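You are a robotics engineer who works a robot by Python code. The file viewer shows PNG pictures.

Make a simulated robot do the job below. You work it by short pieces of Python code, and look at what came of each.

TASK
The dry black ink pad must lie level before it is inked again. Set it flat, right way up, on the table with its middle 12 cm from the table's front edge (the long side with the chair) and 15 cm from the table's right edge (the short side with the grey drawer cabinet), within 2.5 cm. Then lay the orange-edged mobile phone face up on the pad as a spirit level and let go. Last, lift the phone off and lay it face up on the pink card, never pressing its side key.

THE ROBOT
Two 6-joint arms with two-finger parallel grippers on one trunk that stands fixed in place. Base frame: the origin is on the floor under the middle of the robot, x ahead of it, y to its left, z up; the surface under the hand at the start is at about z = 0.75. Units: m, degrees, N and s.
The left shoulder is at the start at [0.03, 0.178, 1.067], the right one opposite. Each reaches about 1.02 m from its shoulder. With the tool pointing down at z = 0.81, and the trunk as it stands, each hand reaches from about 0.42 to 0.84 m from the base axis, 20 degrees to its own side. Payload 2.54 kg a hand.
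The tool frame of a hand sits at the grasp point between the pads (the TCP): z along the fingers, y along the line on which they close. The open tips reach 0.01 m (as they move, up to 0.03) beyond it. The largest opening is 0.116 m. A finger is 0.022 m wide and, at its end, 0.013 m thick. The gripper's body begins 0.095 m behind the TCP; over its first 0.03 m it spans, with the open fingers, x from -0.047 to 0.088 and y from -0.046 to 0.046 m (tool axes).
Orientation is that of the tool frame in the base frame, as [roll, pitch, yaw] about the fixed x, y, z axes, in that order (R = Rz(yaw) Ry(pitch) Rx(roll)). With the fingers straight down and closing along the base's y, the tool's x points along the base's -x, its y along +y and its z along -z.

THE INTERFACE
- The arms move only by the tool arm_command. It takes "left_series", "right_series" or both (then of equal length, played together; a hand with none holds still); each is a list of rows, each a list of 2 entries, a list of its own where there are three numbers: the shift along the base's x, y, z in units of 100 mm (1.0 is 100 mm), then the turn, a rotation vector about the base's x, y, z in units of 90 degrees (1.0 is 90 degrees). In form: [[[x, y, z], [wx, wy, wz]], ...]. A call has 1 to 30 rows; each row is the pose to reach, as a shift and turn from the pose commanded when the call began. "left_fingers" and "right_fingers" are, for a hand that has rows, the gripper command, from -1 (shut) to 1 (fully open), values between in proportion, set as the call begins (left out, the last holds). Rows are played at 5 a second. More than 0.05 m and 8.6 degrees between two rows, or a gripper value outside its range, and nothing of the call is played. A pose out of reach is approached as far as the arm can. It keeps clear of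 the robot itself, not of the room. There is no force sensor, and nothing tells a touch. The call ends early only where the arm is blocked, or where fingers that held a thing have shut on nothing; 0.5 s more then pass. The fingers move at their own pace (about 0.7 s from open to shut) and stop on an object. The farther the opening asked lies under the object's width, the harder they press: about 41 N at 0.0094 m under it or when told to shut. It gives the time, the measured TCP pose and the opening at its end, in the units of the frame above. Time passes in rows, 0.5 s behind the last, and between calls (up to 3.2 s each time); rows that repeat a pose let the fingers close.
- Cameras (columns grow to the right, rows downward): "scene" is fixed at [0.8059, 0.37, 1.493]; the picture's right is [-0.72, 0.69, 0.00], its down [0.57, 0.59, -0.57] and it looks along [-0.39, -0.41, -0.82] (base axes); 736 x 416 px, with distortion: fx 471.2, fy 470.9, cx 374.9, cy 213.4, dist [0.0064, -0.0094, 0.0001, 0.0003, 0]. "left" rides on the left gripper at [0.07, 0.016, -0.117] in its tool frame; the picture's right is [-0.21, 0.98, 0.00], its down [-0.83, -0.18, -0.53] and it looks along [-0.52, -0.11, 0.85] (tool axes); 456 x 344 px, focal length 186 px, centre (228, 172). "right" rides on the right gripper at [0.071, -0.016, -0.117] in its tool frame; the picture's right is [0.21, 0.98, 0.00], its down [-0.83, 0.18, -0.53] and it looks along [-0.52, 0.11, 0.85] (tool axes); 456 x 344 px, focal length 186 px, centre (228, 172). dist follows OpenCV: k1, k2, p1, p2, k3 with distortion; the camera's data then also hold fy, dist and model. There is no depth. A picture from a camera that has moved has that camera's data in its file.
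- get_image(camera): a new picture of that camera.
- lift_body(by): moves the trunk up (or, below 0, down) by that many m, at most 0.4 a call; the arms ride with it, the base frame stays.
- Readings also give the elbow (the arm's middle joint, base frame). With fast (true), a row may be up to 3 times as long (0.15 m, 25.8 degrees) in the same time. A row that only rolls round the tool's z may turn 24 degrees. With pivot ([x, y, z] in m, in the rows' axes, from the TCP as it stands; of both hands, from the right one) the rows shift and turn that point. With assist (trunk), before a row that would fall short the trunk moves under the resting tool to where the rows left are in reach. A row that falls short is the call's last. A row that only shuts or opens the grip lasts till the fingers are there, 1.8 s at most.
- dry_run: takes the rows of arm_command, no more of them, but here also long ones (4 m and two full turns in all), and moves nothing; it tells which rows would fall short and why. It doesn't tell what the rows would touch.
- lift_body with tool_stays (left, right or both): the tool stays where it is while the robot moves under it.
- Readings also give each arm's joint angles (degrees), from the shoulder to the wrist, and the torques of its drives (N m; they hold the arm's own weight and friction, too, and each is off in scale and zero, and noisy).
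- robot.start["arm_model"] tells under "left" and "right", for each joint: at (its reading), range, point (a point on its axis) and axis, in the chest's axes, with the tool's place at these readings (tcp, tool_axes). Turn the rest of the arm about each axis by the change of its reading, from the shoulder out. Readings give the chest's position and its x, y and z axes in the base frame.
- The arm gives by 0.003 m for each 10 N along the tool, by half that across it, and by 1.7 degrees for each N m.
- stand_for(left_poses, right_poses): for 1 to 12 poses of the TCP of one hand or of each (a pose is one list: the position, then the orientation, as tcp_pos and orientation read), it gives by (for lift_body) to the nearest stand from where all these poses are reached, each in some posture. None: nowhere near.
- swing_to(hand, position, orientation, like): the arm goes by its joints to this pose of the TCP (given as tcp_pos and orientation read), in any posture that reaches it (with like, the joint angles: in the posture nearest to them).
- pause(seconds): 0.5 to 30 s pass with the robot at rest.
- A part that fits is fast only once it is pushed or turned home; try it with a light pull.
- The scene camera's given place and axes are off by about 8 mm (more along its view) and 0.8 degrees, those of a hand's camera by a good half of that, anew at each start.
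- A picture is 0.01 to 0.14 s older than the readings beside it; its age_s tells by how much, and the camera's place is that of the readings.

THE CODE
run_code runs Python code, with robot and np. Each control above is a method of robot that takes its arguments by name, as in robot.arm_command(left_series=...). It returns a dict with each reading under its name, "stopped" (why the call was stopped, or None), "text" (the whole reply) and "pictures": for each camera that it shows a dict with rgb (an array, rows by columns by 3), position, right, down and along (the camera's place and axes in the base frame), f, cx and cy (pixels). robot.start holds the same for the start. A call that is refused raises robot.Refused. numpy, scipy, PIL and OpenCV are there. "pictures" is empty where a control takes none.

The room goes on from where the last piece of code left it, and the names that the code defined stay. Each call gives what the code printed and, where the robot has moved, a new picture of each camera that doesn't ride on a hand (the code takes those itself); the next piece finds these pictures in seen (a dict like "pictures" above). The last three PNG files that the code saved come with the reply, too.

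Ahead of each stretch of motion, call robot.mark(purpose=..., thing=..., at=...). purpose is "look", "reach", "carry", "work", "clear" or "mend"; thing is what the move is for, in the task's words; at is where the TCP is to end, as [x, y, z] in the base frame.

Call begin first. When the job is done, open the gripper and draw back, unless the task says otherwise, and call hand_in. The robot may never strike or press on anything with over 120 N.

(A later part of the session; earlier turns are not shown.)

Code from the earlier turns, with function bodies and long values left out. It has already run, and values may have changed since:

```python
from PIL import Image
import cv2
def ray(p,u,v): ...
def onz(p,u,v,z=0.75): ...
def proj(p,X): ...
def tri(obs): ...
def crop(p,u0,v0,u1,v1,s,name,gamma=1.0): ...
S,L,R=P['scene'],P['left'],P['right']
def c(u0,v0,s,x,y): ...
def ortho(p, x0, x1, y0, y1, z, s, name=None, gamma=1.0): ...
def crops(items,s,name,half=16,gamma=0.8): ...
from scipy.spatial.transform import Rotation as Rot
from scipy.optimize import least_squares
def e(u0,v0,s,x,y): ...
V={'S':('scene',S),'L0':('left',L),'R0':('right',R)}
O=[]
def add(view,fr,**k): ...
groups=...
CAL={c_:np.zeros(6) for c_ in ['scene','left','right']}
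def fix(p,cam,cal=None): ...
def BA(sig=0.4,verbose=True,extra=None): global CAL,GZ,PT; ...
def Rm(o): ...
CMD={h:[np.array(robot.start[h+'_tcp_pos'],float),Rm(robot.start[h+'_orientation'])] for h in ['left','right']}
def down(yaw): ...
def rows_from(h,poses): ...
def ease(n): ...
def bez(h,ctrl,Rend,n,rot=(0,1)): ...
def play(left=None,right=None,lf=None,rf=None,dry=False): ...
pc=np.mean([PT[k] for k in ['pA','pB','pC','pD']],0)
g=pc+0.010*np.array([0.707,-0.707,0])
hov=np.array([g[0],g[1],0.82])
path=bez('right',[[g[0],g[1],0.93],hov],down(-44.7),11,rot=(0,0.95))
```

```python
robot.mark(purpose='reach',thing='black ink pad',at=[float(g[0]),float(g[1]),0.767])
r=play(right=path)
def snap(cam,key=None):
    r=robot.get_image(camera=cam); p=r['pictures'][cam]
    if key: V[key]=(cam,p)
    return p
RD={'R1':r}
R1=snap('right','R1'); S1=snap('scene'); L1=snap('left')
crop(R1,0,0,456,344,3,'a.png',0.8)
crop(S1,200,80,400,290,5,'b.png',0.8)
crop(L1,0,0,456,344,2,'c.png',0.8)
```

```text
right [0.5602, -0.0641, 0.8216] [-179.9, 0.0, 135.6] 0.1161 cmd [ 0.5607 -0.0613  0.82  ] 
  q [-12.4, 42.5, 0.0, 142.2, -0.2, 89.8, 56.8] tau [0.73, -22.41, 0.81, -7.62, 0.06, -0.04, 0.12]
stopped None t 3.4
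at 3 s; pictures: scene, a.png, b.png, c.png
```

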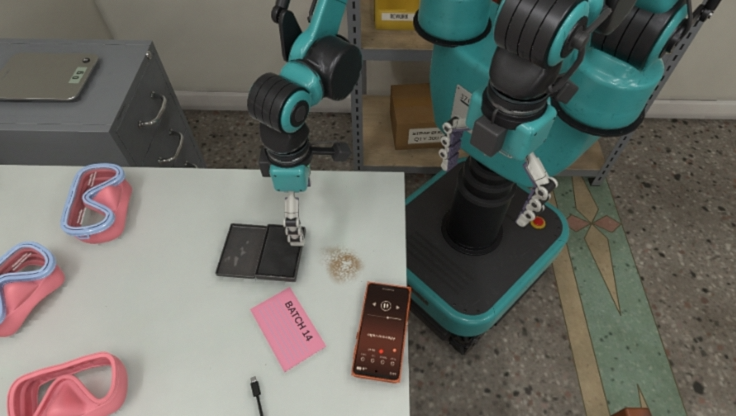

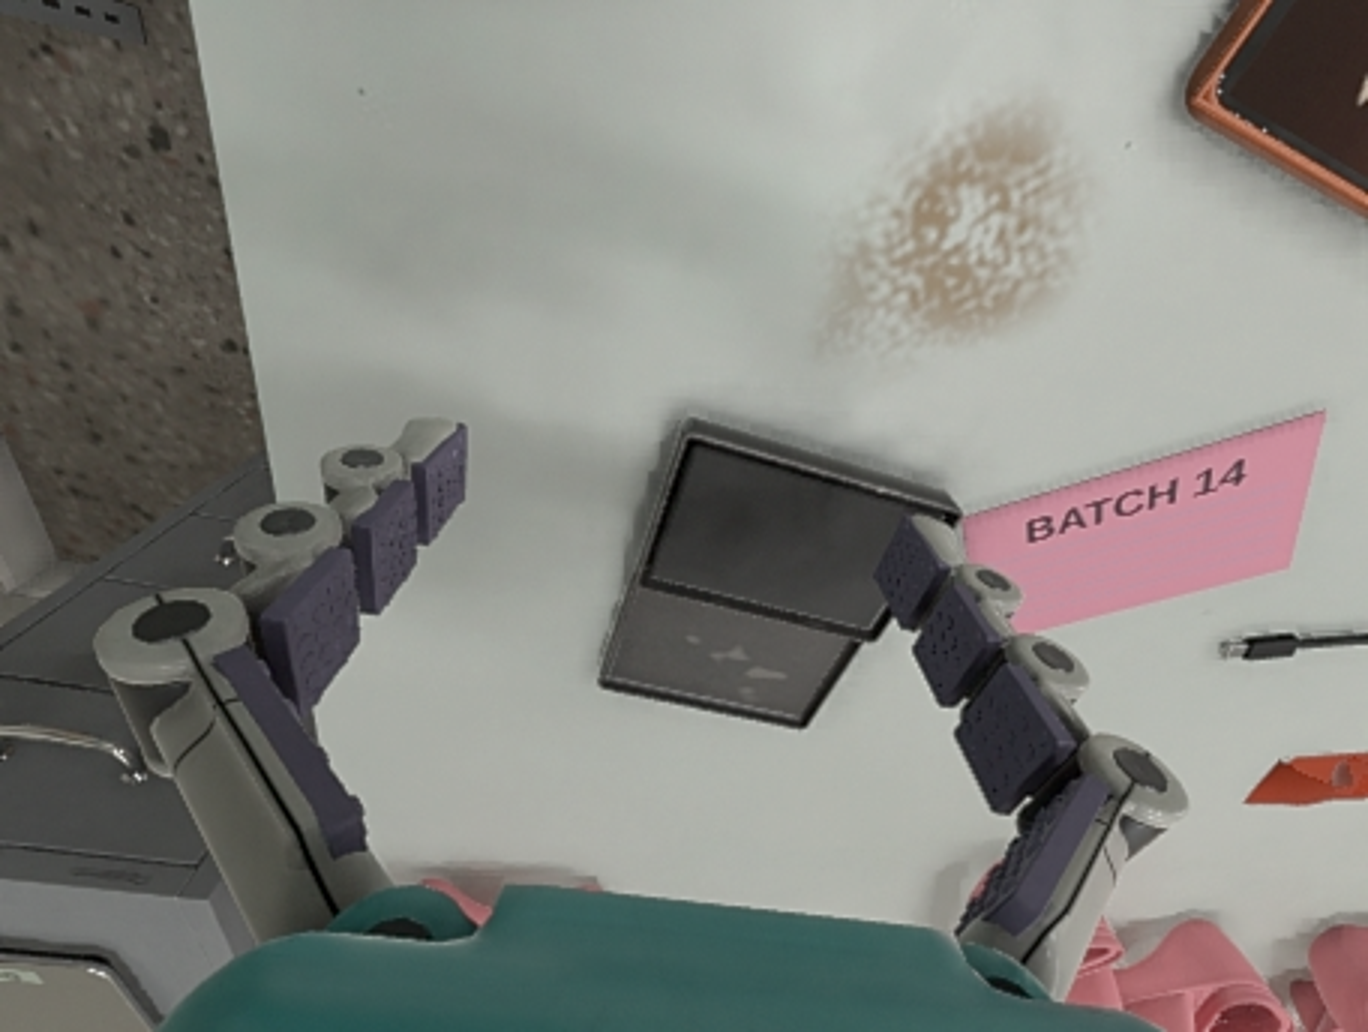

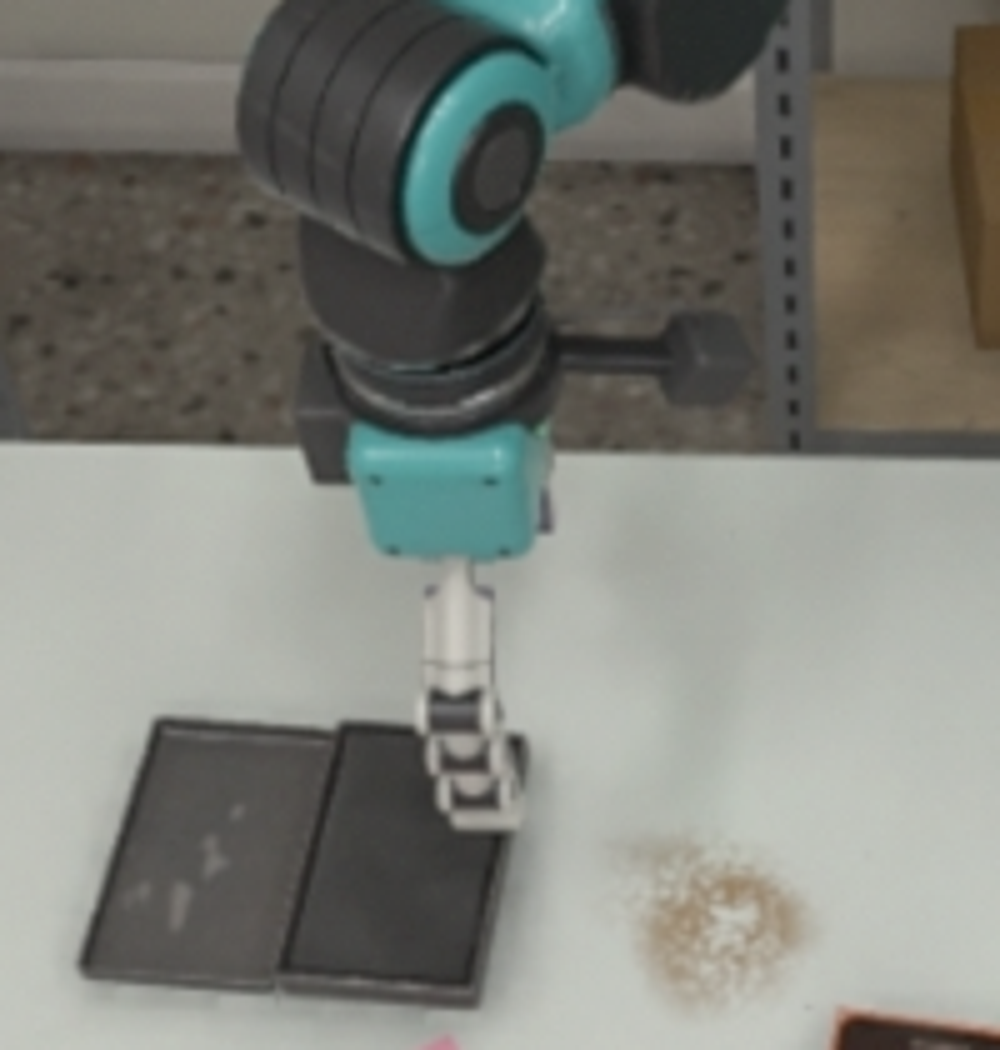

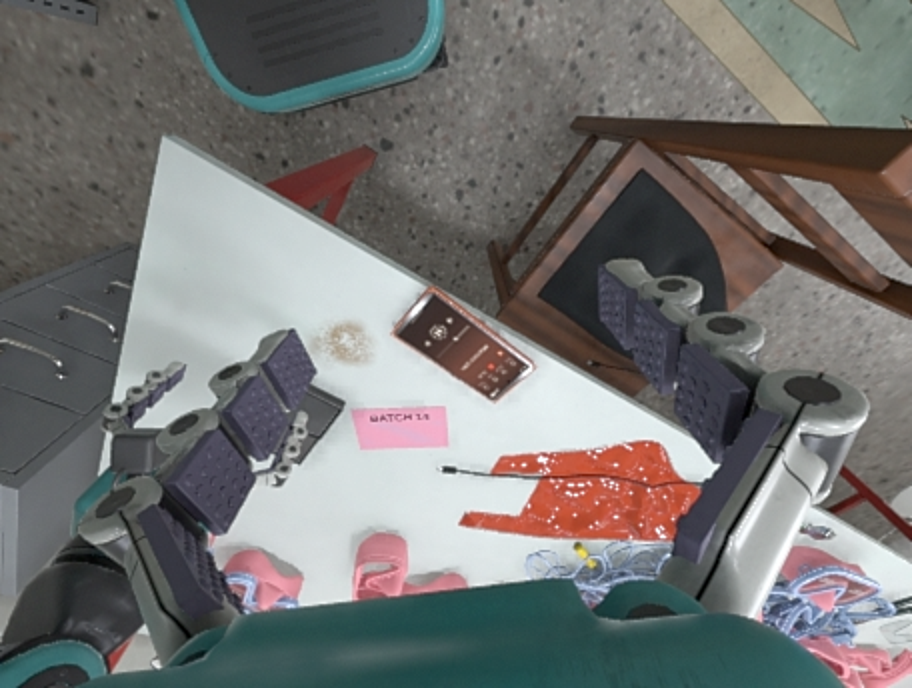

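```python
r=robot.get_image(camera='right'); print(r['text']); print({k:v for k,v in r['pictures']['right'].items() if k!='rgb'}); print({k:v for k,v in R1.items() if k!='rgb'})
R1b=r['pictures']['right']; print(np.abs(R1b['rgb'].astype(float)-R1['rgb']).mean())
crop(R1,190,125,335,250,8,'a.png',0.6)
crop(R1,310,120,456,240,8,'b.png',0.8)
crop(S1,205,205,315,295,10,'c.png',0.6)
```

```text
taken
{'position': array([ 0.4968, -0.0225,  0.9377]), 'right': array([ 0.5303,  0.8478, -0.0026]), 'down': array([ 0.717 , -0.4469,  0.5349]), 'along': array([ 0.4523, -0.2855, -0.8449]), 'f': 185.6, 'cx': 228.0, 'cy': 172.0, 'age_s': 0.079}
{'position': array([ 0.4968, -0.0225,  0.9377]), 'right': array([ 0.5303,  0.8478, -0.0026]), 'down': array([ 0.717 , -0.4469,  0.5349]), 'along': array([ 0.4523, -0.2855, -0.8449]), 'f': 185.6, 'cx': 228.0, 'cy': 172.0, 'age_s': 0.079}
11.358665255677954
at 3 s; pictures: a.png, b.png, c.png
```

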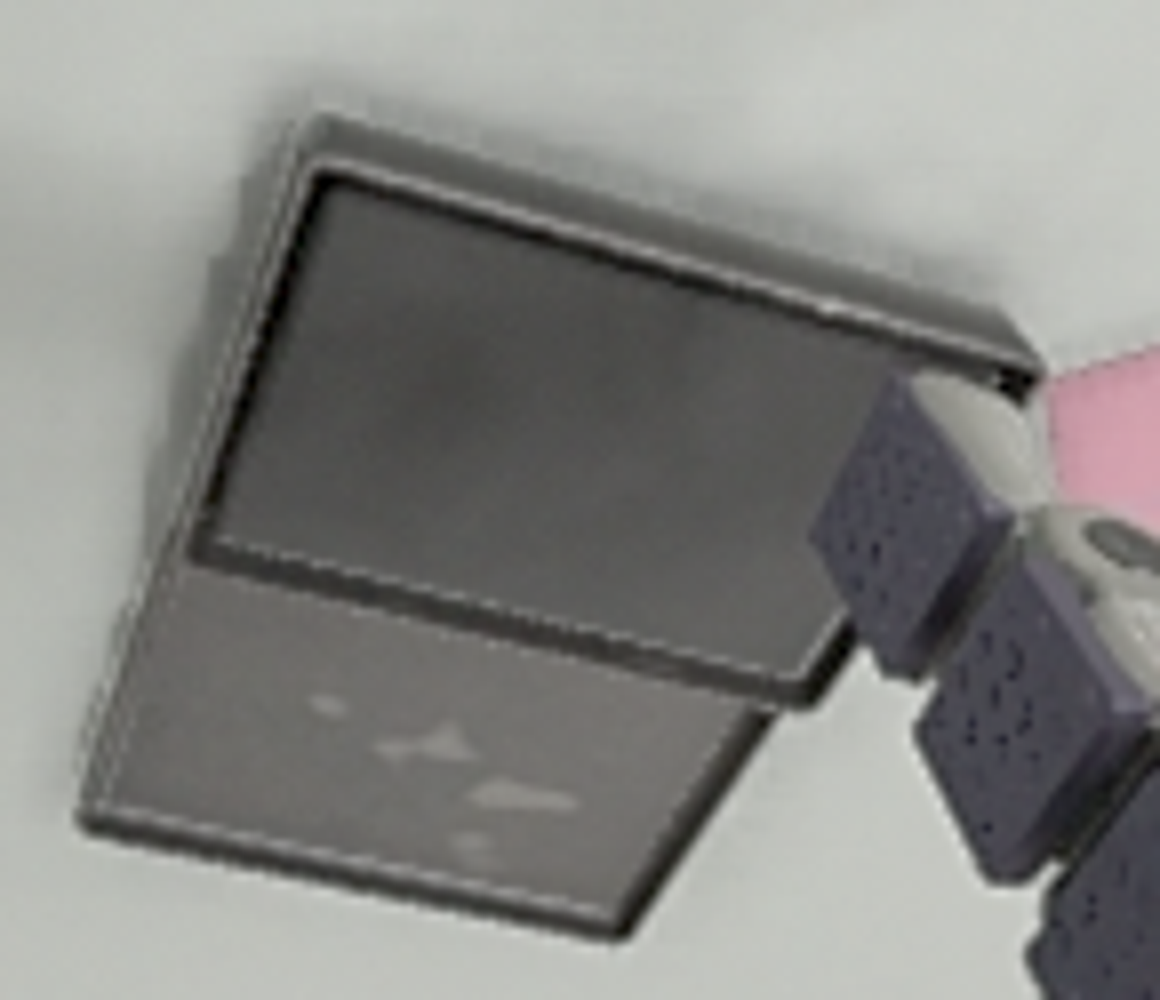

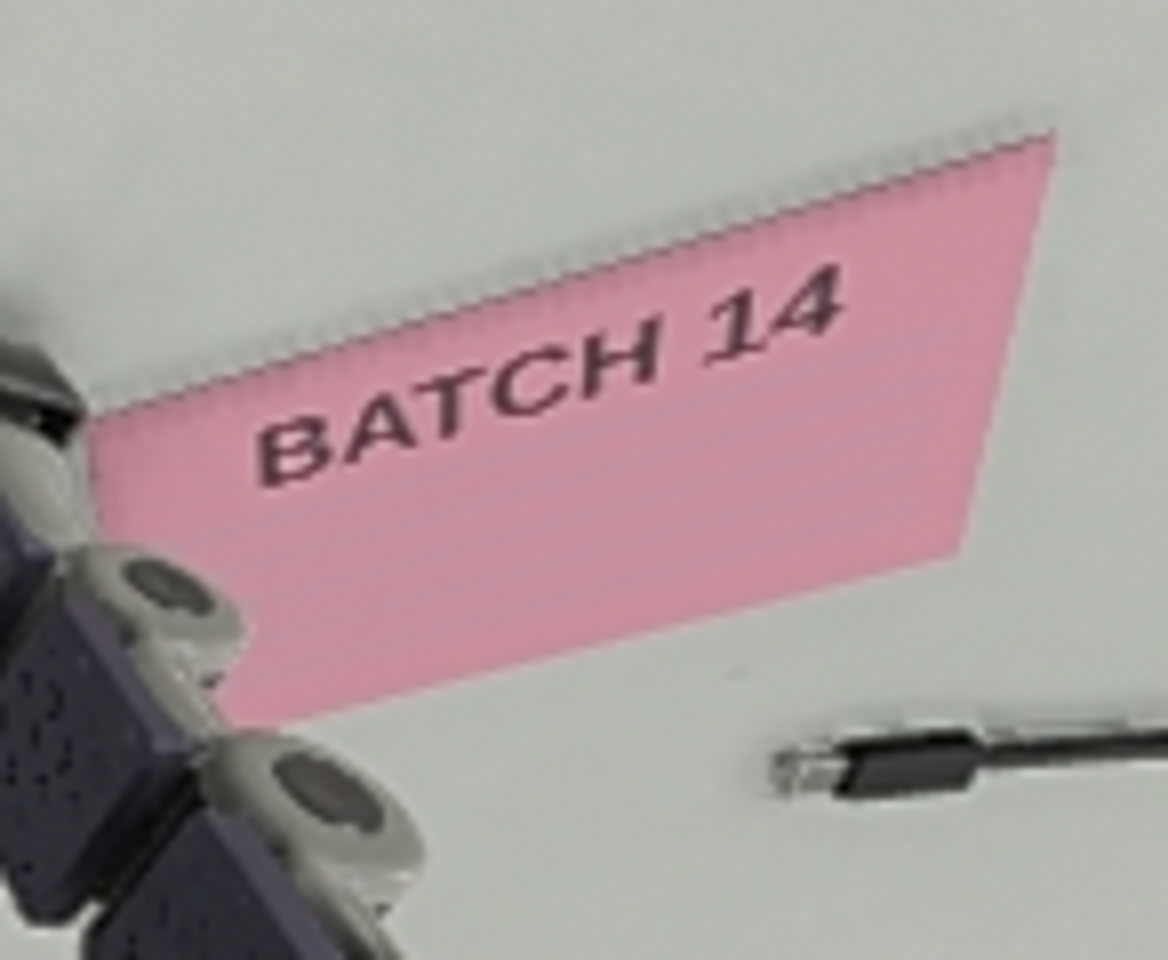

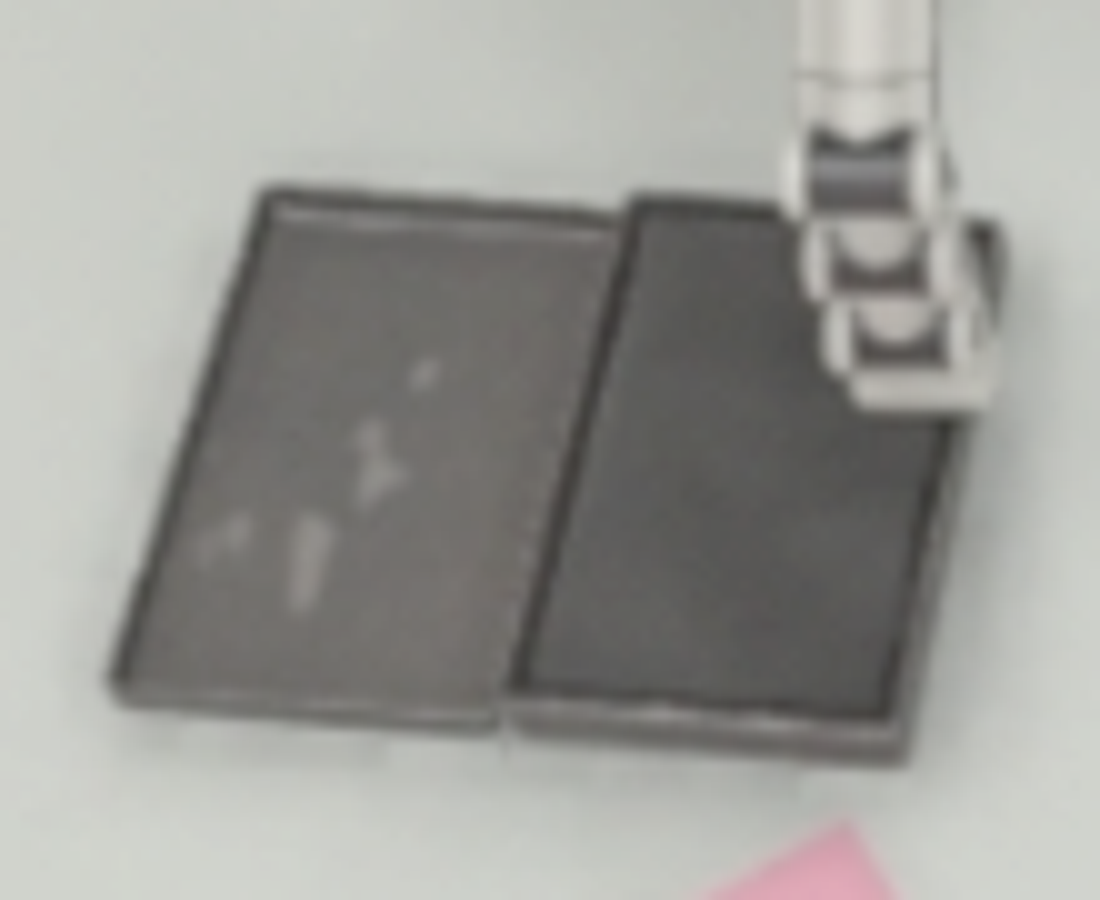

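```python
add('R1',(190,125,8),qA=(308,152),qB=(1052,370),qC=(808,716),qD=(180,558),mE=(73,829),mF=(628,946),s1=(329,706),s2=(520,796))
add('S',(205,205,10),qA=(1003,220),qB=(905,728),qC=(503,705),qD=(630,192),mE=(260,182),mF=(105,685),s1=(424,374),s2=(308,558))
add('R1',(310,120,8),c1=(88,422),c2=(1058,130),c3=(960,553),plug=(906,765))
groups.update({k:'pad' for k in ['qA','qB','qC','qD']}); groups.update(mE='lid',mF='lid',s1='lf',s2='lf')
BA()
def toolpt(r,h,x): return np.array(r[h+'_tcp_pos'])+Rm(r[h+'_orientation']).apply(x)
def draw(p,pts,u0,v0,u1,v1,s,name=None,gamma=0.7,col=(255,0,0)):
    a=(((p['rgb'][v0:v1,u0:u1]/255.)**gamma)*255).astype(np.uint8)
    a=np.array(Image.fromarray(a).resize(((u1-u0)*s,(v1-v0)*s),Image.BICUBIC))
    for X in pts:
        u,v=proj(p,X); cv2.circle(a,(int(round((u-u0)*s)),int(round((v-v0)*s))),3,col,-1)
    if name: Image.fromarray(a).save(name)
    return a
tips=[toolpt(RD['R1'],'right',[x,y,0.01]) for x in(-0.011,0.011) for y in(-0.058,0.058)]
Rf=fix(R1,'right')
Image.fromarray(np.hstack([draw(Rf,tips,110,125,170,215,10),draw(Rf,tips,280,155,340,245,10)])).save('a.png')
draw(fix(L1,'left'),tips,45,165,180,255,8,'b.png')
tips0=[toolpt(robot.start,h,[x,y,0.01]) for x in(-0.011,0.011) for y in(-0.058,0.058) for h in ['left','right']]
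Image.fromarray(np.hstack([draw(fix(S,'scene'),tips0,230,0,330,100,6),draw(fix(S,'scene'),tips0,430,140,560,240,6)])).save('c.png')
```

```text
scene [ 2.8 -1.6 -4. ] [ 0.27  0.49 -0.42]
left [2.8 1.9 4.3] [0.17 0.35 0.21]
right [ 1.7 -2.2 -3.1] [ 0.34  0.08 -0.61]
{'lf': (np.float64(0.7507), np.float64(0.0026)), 'lid': (np.float64(0.7557), np.float64(0.0025)), 'pad': (np.float64(0.7641), np.float64(0.0025)), 'ph': (np.float64(0.7581), np.float64(0.0026)), 't': (np.float64(0.7499), np.float64(0.0024))}
T [ 0.3199 -0.0334  0.7499] [1.5 1.8 2.4]
c1 [0.6532 0.0126 0.75  ] [1.5 1.3 2.4]
c2 [0.6749 0.1363 0.7499] [1.7 1.5 2.4]
c3 [0.7492 0.1231 0.7499] [1.9 1.6 2.4]
c4 [ 0.7275 -0.0013  0.7499] [1.6 1.4 2.4]
lE [ 0.5915 -0.1657  0.7557] [1.3 1.4 2.5]
lF [ 0.6659 -0.09    0.7557] [1.4 1.4 2.5]
mE [ 0.6527 -0.1662  0.7557] [1.3 1.6 2.5]
mF [ 0.7331 -0.0945  0.7558] [1.5 1.4 2.5]
nxt [0.5468 0.1703 0.7582] [1.7 1.8 2.6]
org [0.6022 0.2183 0.7581] [1.9 1.9 2.6]
pA [ 0.4921 -0.0649  0.7642] [1.4 1.4 2.5]
pB [0.5651 0.0092 0.7641] [1.4 1.5 2.5]
pC [ 0.6147 -0.0393  0.7641] [1.4 1.4 2.5]
pD [ 0.5409 -0.1136  0.7641] [1.3 1.4 2.5]
play [0.5591 0.1548 0.7581] [1.7 1.7 2.6]
plug [0.7964 0.1129 0.7507] [2.  1.6 2.5]
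prev [0.571  0.1393 0.7581] [1.6 1.7 2.6]
qA [ 0.5591 -0.0593  0.7641] [1.2 1.4 2.5]
qB [0.6392 0.0116 0.7642] [1.4 1.4 2.5]
qC [ 0.6852 -0.041   0.7641] [1.5 1.4 2.5]
qD [ 0.6056 -0.1105  0.7641] [1.3 1.5 2.5]
red [0.619  0.2047 0.7581] [1.9 1.8 2.6]
s1 [ 0.6543 -0.1133  0.7507] [1.3 1.5 2.6]
s2 [ 0.6916 -0.0953  0.7507] [1.4 1.5 2.6]
sl [0.5716 0.172  0.7582] [1.7 1.7 2.6]
rms 0.19099796537539926 []
at 3 s; pictures: a.png, b.png, c.png
```

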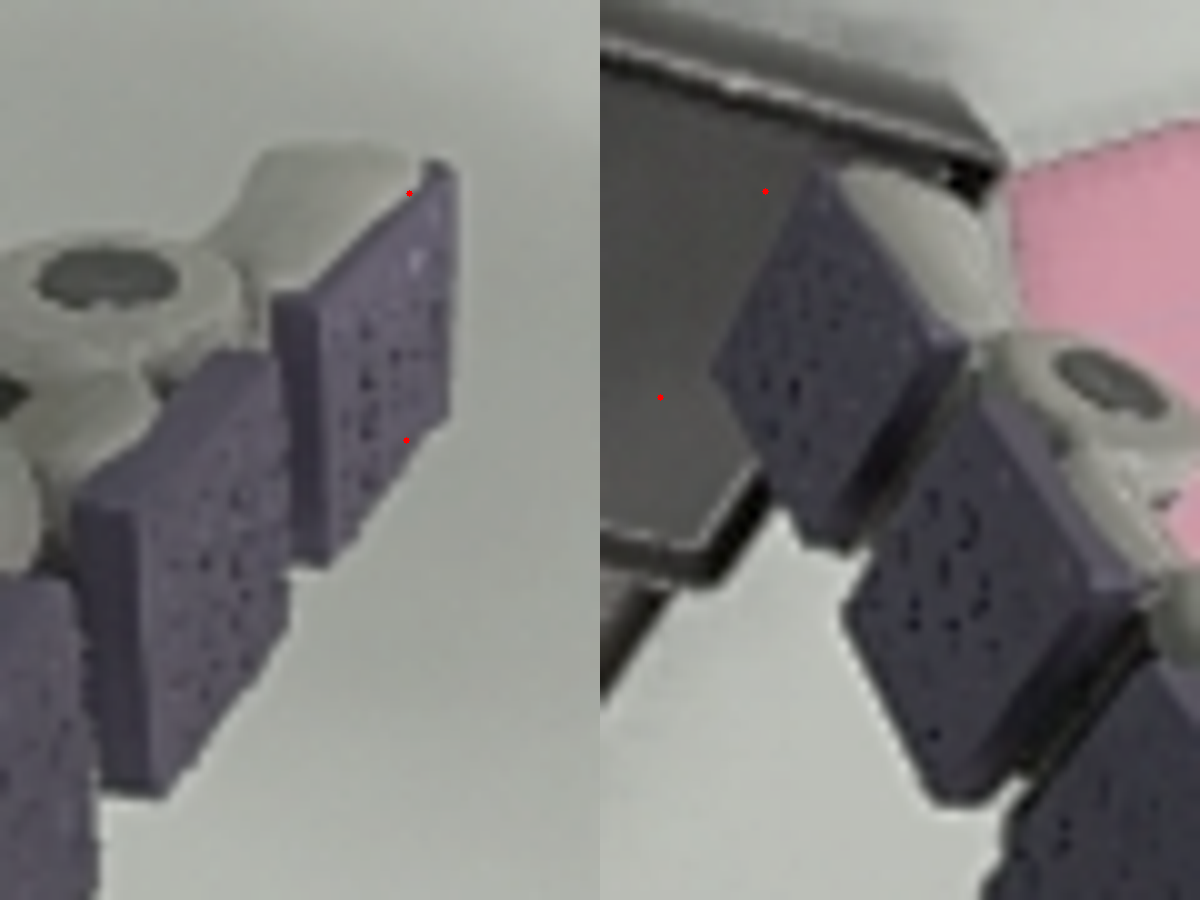

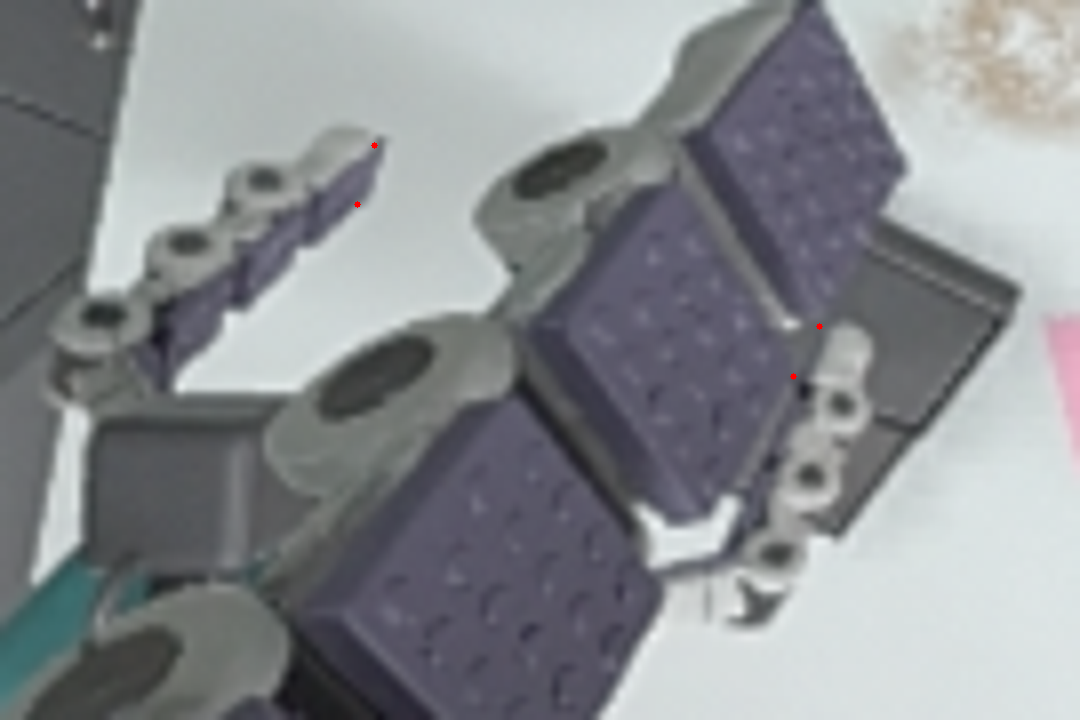

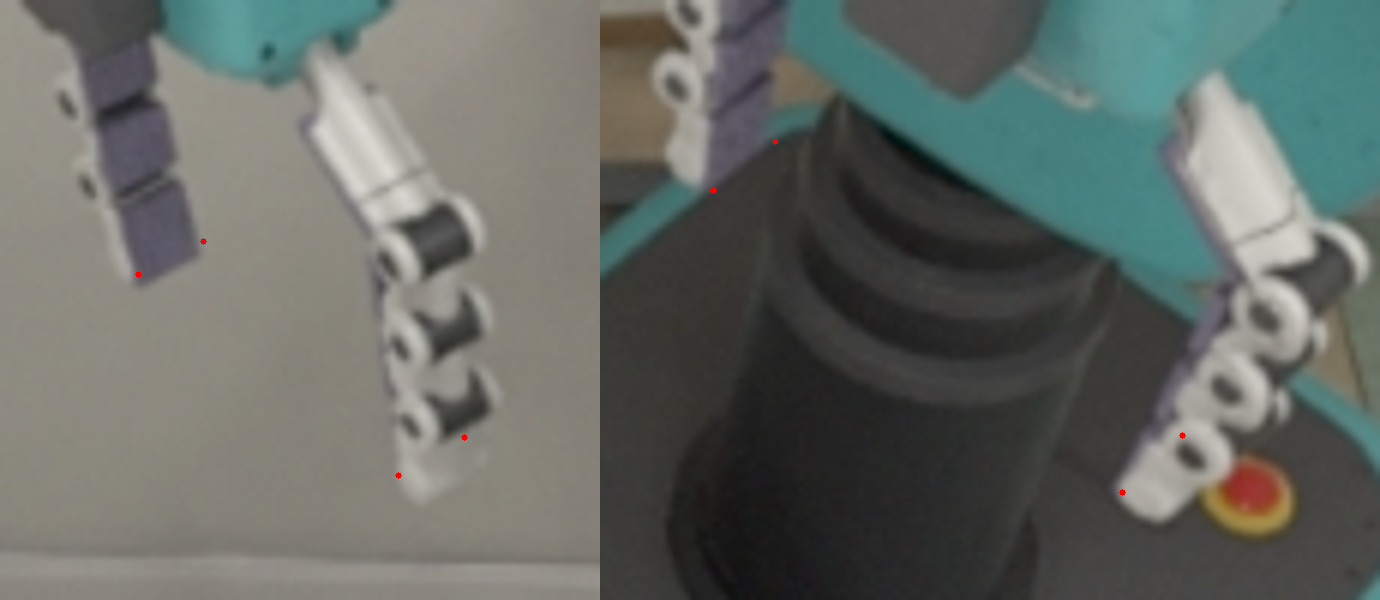

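```python
tl=[toolpt(robot.start,'left',[x,y,0.01]) for x in(-0.011,0.011) for y in(-0.058,0.058)]
Lf=fix(L1,'left')
Image.fromarray(np.hstack([draw(Lf,tl,115,150,175,240,10),draw(Lf,tl,285,115,345,205,10,gamma=0.5)])).save('a.png')
print({k:v for k,v in L1.items() if k!='rgb'})
print(RD['R1']['text'])
```

```text
{'position': array([0.3525, 0.2151, 1.123 ]), 'right': array([ 0.2137,  0.9769, -0.0014]), 'down': array([ 0.827 , -0.1802,  0.5325]), 'along': array([ 0.5199, -0.115 , -0.8465]), 'f': 185.6, 'cx': 228.0, 'cy': 172.0, 'age_s': 0.106}
time_s: 3.4
left_tcp_pos: [0.4232, 0.1999, 1.0053]
left_orientation: [179.9, -0.1, 180.0]
left_opening: 0.116
left_joint angles: [3.1, 1.8, 0.0, 120.8, 0.0, 90.0, -3.1]
left_joint torques: [0.37, -11.19, -0.29, -11.09, 0.14, 0.18, 0.1]
left_elbow: [0.0429, 0.1789, 1.4221]
right_tcp_pos: [0.5602, -0.0641, 0.8216]
right_orientation: [-179.9, 0.0, 135.6]
right_opening: 0.1161
right_joint angles: [-12.4, 42.5, 0.0, 142.2, -0.2, 89.8, 56.8]
right_joint torques: [0.73, -22.41, 0.81, -7.62, 0.06, -0.04, 0.12]
right_elbow: [0.2642, -0.1296, 1.3265]
right joints allow a turn about the tool's z of: [110.0, -230.0]
trunk travel left (down, up): [-0.114, 0.426]
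chest position: [0.0029, -0.0004, 1.0649]
chest axes: [[1.0, 0.0, -0.0026], [0.0, 1.0, -0.0004], [0.0026, 0.0004, 1.0]]
at 3 s; pictures: a.png
```

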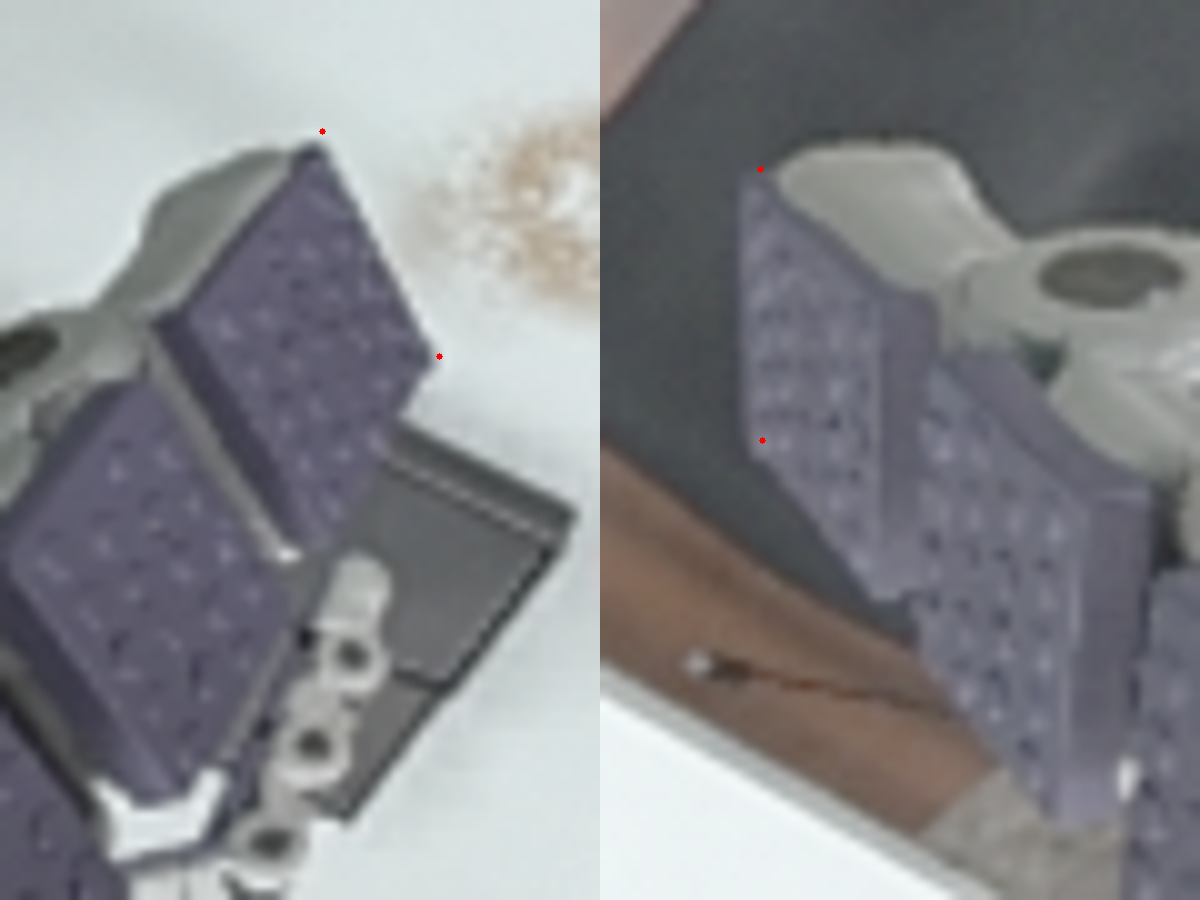

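```python
V['L1']=('left',L1)
TIP=[('R1',RD['R1'],'right',[0.0105,-0.058,0.0098],e(110,125,10,458,163)),('R1',RD['R1'],'right',[-0.0105,-0.058,0.0098],e(110,125,10,453,418)),
('R1',RD['R1'],'right',[0.0105,0.058,0.0098],e(280,155,10,217,167)),('R1',RD['R1'],'right',[-0.0105,0.058,0.0098],e(280,155,10,108,370)),
('L1',RD['R1'],'left',[0.0105,-0.058,0.0098],e(115,150,10,320,140)),('L1',RD['R1'],'left',[-0.0105,-0.058,0.0098],e(115,150,10,438,362)),
('L1',RD['R1'],'left',[0.0105,0.058,0.0098],e(285,115,10,142,174)),('L1',RD['R1'],'left',[-0.0105,0.058,0.0098],e(285,115,10,143,445))]
def extra(cal,gz,pt,cams):
    r=[]
    for v,rd,h,x,uv in TIP: r+=list((proj(cams[v],toolpt(rd,h,x))-uv)/0.5)
    return r
BA(extra=extra)
cams={k:fix(p,c_) for k,(c_,p) in V.items()}
print(np.round(np.array(extra(CAL,GZ,PT,cams))*0.5,1).reshape(-1,2))
from scipy.ndimage import map_coordinates, gaussian_filter1d
def edge(p,A,B,z,w=0.012,n=25,chan=None):
    A=np.array(A[:2]);B=np.array(B[:2]);d=(B-A)/np.linalg.norm(B-A);nn=np.array([-d[1],d[0]])
    gimg=p['rgb'].astype(float).mean(2) if chan is None else chan(p['rgb'].astype(float)); out=[]
    ts=np.linspace(-w,w,121)
    for t in np.linspace(0,1,n):
        C=A+(B-A)*t; uv=np.array([proj(p,[*(C+nn*s),z]) for s in ts])-0.5
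        if uv.min()<0 or uv[:,0].max()>gimg.shape[1]-1 or uv[:,1].max()>gimg.shape[0]-1: continue
        pr=map_coordinates(gimg,uv.T[::-1],order=1); gr=np.abs(gaussian_filter1d(pr,4,order=1))
        out.append(C+nn*ts[gr.argmax()])
    return np.array(out)
def fitl(q):
    for _ in range(3):
        m=q.mean(0);d=np.linalg.svd(q-m)[2][0]; d=d*np.sign(d[0]); res=(q-m)@[-d[1],d[0]]
        keep=np.abs(res)<=max(2*res.std(),0.0004); q=q[keep]
    return m,d,res.std()
T=PT['T'][:2]; ua=np.array([1,1])/2**.5; ub=np.array([1,-1])/2**.5
for k in ['S','L0','R0']:
    m1,d1,s1=fitl(edge(cams[k],T+ua*0.02,T+ua*0.24,GZ['t'],w=0.007)); m2,d2,s2=fitl(edge(cams[k],T+ub*0.02,T+ub*0.33,GZ['t'],w=0.007))
    t=np.linalg.solve(np.c_[d1,-d2],m2-m1)
    print(k,m1+d1*t[0],np.degrees(np.arctan2(d1[1],d1[0])),np.degrees(np.arctan2(d2[1],d2[0])),s1,s2)
q=edge(cams['R1'],T+ub*0.07,T+ub*0.19,GZ['t'],w=0.007); print(fitl(q))
```

```text
scene [ 3.1 -1.9 -7. ] [ 0.31  0.38 -0.17]
left [4.6 1.4 3.4] [ 0.03 -0.04  0.27]
right [-2.5  1.3 -3.1] [ 0.84  0.22 -0.52]
{'lf': (np.float64(0.7494), np.float64(0.0013)), 'lid': (np.float64(0.7549), np.float64(0.0012)), 'pad': (np.float64(0.7635), np.float64(0.0012)), 'ph': (np.float64(0.7572), np.float64(0.0015)), 't': (np.float64(0.7494), np.float64(0.0012))}
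T [ 0.3191 -0.0352  0.7493] [0.6 0.9 1.2]
c1 [0.6539 0.0093 0.7494] [1.  0.5 1.2]
c2 [0.6763 0.1344 0.7494] [1.1 0.7 1.2]
c3 [0.7508 0.1207 0.7493] [1.3 0.7 1.2]
c4 [ 0.7286 -0.0045  0.7493] [1.3 0.8 1.2]
lE [ 0.5918 -0.1692  0.7549] [1.  0.9 1.2]
lF [ 0.6664 -0.0935  0.7549] [1.1 0.9 1.2]
mE [ 0.6527 -0.1706  0.7548] [1.  1.1 1.2]
mF [ 0.7337 -0.0987  0.7549] [1.3 0.9 1.2]
nxt [0.5476 0.1688 0.7572] [1.  0.8 1.5]
org [0.6033 0.2169 0.7572] [1.2 0.9 1.5]
pA [ 0.4924 -0.0675  0.7636] [0.9 0.8 1.2]
pB [0.5656 0.0066 0.7635] [1.  0.8 1.2]
pC [ 0.6152 -0.0423  0.7635] [1.  0.8 1.2]
pD [ 0.5412 -0.1167  0.7635] [0.9 0.9 1.2]
play [0.5599 0.1532 0.7572] [1.  0.8 1.5]
plug [0.7982 0.1102 0.7499] [1.5 0.7 1.3]
prev [0.5719 0.1375 0.7572] [1.  0.8 1.5]
qA [ 0.559  -0.0634  0.7635] [0.6 0.6 1.2]
qB [0.64   0.0082 0.7636] [1.  0.5 1.2]
qC [ 0.6857 -0.0449  0.7634] [1.2 0.7 1.2]
qD [ 0.6056 -0.1148  0.7635] [0.8 0.8 1.2]
red [0.6202 0.2031 0.7571] [1.2 0.9 1.5]
s1 [ 0.6546 -0.1177  0.7494] [1.  0.9 1.3]
s2 [ 0.6922 -0.0996  0.7494] [1.2 0.8 1.3]
sl [0.5725 0.1704 0.7572] [1.1 0.8 1.5]
rms 0.2455920905229156 [('S', 'qB', array([-0.9,  0.1])), ('S', 'qC', array([-0.3, -1.1]))]
[[ 0.1  0.8]
 [-0.  -0.8]
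 [-0.8  0.4]
 [-0.1  0. ]
 [ 0.1  0.3]
 [-0.6 -0.7]
 [ 0.2  0.8]
 [ 0.5 -0.6]]
S [ 0.31985845 -0.03444931] 44.78693557262256 -44.724112115813305 0.00035415575431884446 0.0007362081225469804
L0 [ 0.31852766 -0.03515545] 45.09676066557408 -45.145110746289674 0.00016759718479239662 0.00024460041402311726
R0 [ 0.31913502 -0.03544872] 44.8922978459162 -45.01433109371041 0.0003016075787612051 0.00015653010471086787
(array([ 0.42577099, -0.14421924]), array([ 0.71326682, -0.70089261]), np.float64(0.00011711702578128021))
at 3 s; pictures: none, as the robot has not moved
```

```python
def orth(p,C,ang,hw,hh,z,s,gamma=0.7,grid=0.01):
    # picture right = direction ang; picture up = ang+90
    d=np.array([np.cos(np.radians(ang)),np.sin(np.radians(ang))]); n=np.array([-d[1],d[0]])
    xs=(np.arange(int(2*hw*s))+0.5)/s-hw; ys=hh-(np.arange(int(2*hh*s))+0.5)/s
    A,B=np.meshgrid(xs,ys); XY=np.array(C[:2])+A[...,None]*d+B[...,None]*n
    D=np.concatenate([XY,np.full(A.shape+(1,),z)],-1)-p['position']
    x,y,zz=D@p['right'],D@p['down'],D@p['along']; x=x/zz;y=y/zz
    if 'dist' in p:
        k1,k2,p1,p2,k3=p['dist']; r2=x*x+y*y; ss=1+k1*r2+k2*r2*r2
        x,y=x*ss+2*p1*x*y+p2*(r2+2*x*x),y*ss+p1*(r2+2*y*y)+2*p2*x*y
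    u=p['cx']+p['f']*x-0.5; v=p['cy']+p.get('fy',p['f'])*y-0.5
    im=cv2.remap(p['rgb'],u.astype(np.float32),v.astype(np.float32),cv2.INTER_CUBIC)
    im=((im/255.)**gamma*255).astype(np.uint8)
    if grid:
        for i in range(-30,31):
            for j in range(-30,31):
                cv2.circle(im,(int(round((hw+i*grid)*s)),int(round((hh-j*grid)*s))),3 if i==j==0 else (2 if i%5==0 and j%5==0 else 1),(0,255,0) if (i%5==0 or j%5==0) else (0,120,255),-1)
    return im
qc=np.mean([PT[k] for k in ['qA','qB','qC','qD']],0); print(qc)
Image.fromarray(np.hstack([orth(cams['R1'],qc,41.4,0.07,0.12,0.7635,5000),orth(fix(S1,'scene'),qc,41.4,0.07,0.12,0.7635,5000)])).save('a.png')
```

```text
[ 0.62257763 -0.05371943  0.76348078]
at 3 s; pictures: a.png
```

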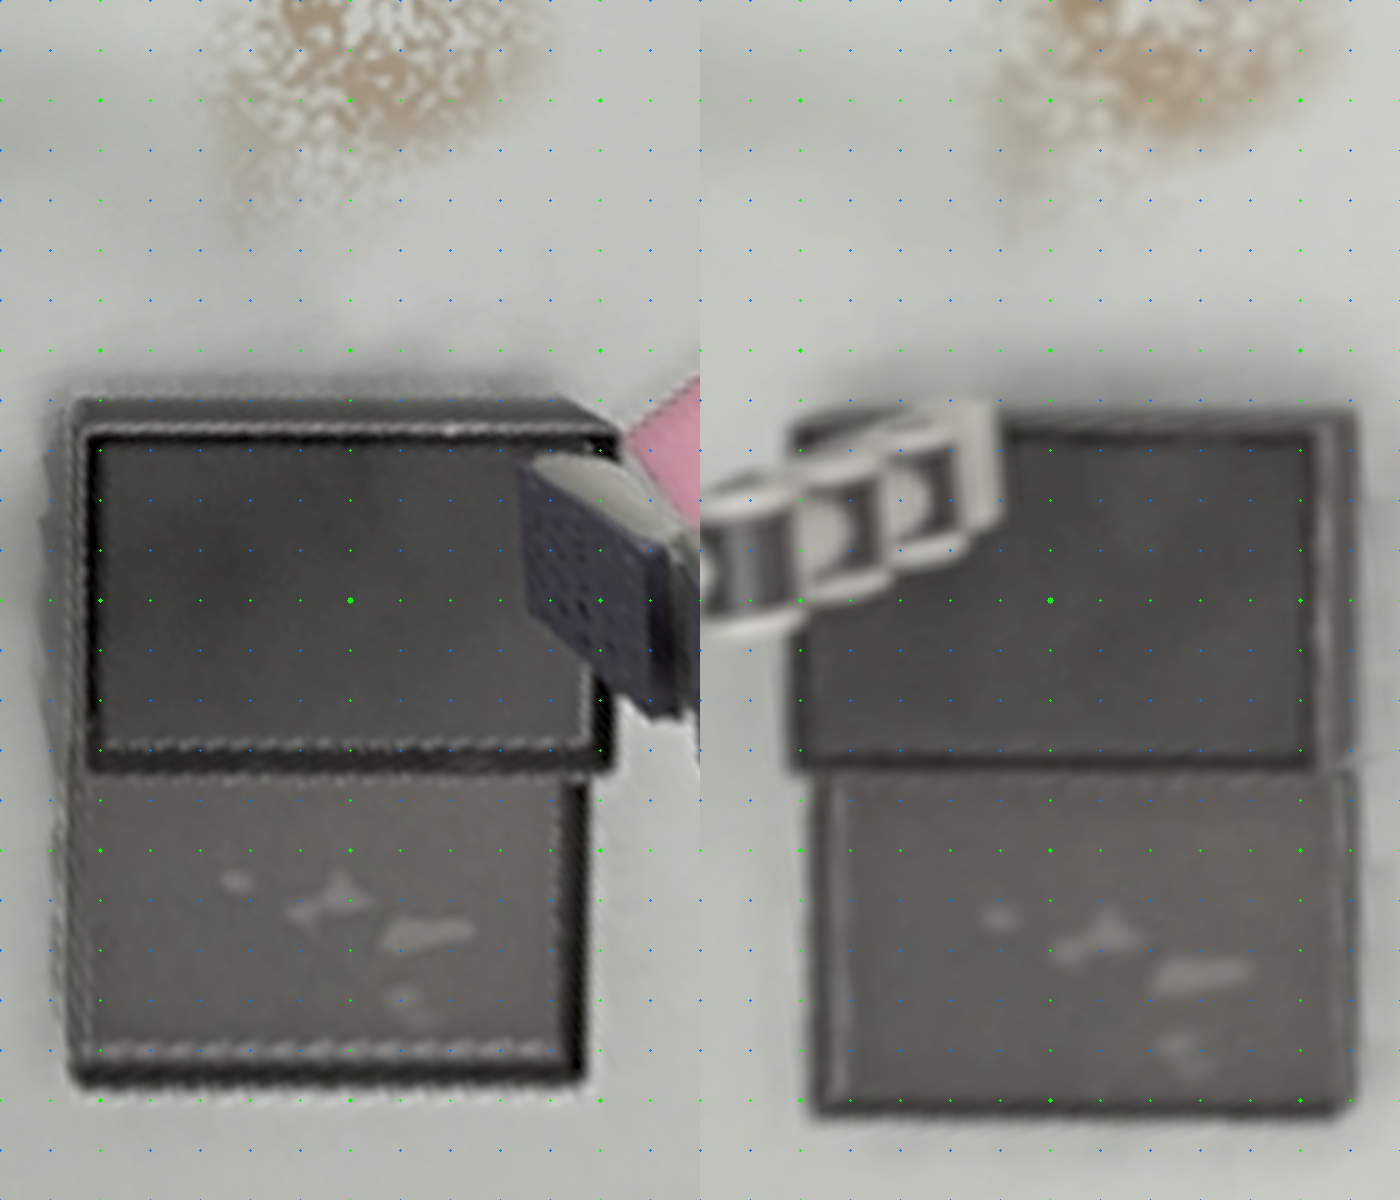

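```python
def dirv(a): return np.array([np.cos(np.radians(a)),np.sin(np.radians(a)),0])
def sync(r,h): CMD[h]=[np.array(r[h+'_tcp_pos'],float),Rm(r[h+'_orientation'])]
g=qc+0.010*dirv(41.4-90); g[2]=0.767
CMD['right'][0]=CMD['right'][0]+np.array([-0.0003,-0.0014,0.0008])
robot.mark(purpose='reach',thing='black ink pad',at=list(map(float,g)))
path=bez('right',[[g[0],g[1],0.81],[g[0],g[1],0.783]],down(41.4-90),6)
r=play(right=path); RD['R2']=r
R2=snap('right','R2'); S2=snap('scene')
Rf=fix(R2,'right')
pts=[PT[k] for k in ['qA','qB','qC','qD','c1','c2','c3','c4','mE','mF']]
a=draw(Rf,pts,0,0,456,344,3,'a.png')
orthim=orth(Rf,r['right_tcp_pos'],r['right_orientation'][2]-90,0.08,0.06,0.7635,7000); Image.fromarray(orthim).save('b.png')
```

```text
right [0.6273, -0.0616, 0.7835] [-179.9, 0.2, 131.5] 0.1161 cmd [ 0.6292 -0.0612  0.783 ] 
  q [-11.2, 54.2, 0.0, 137.7, -0.3, 89.8, 59.7] tau [0.42, -25.08, 0.58, -7.56, 0.0, -0.11, 0.08]
stopped None t 5.1
at 5 s; pictures: scene, a.png, b.png
```

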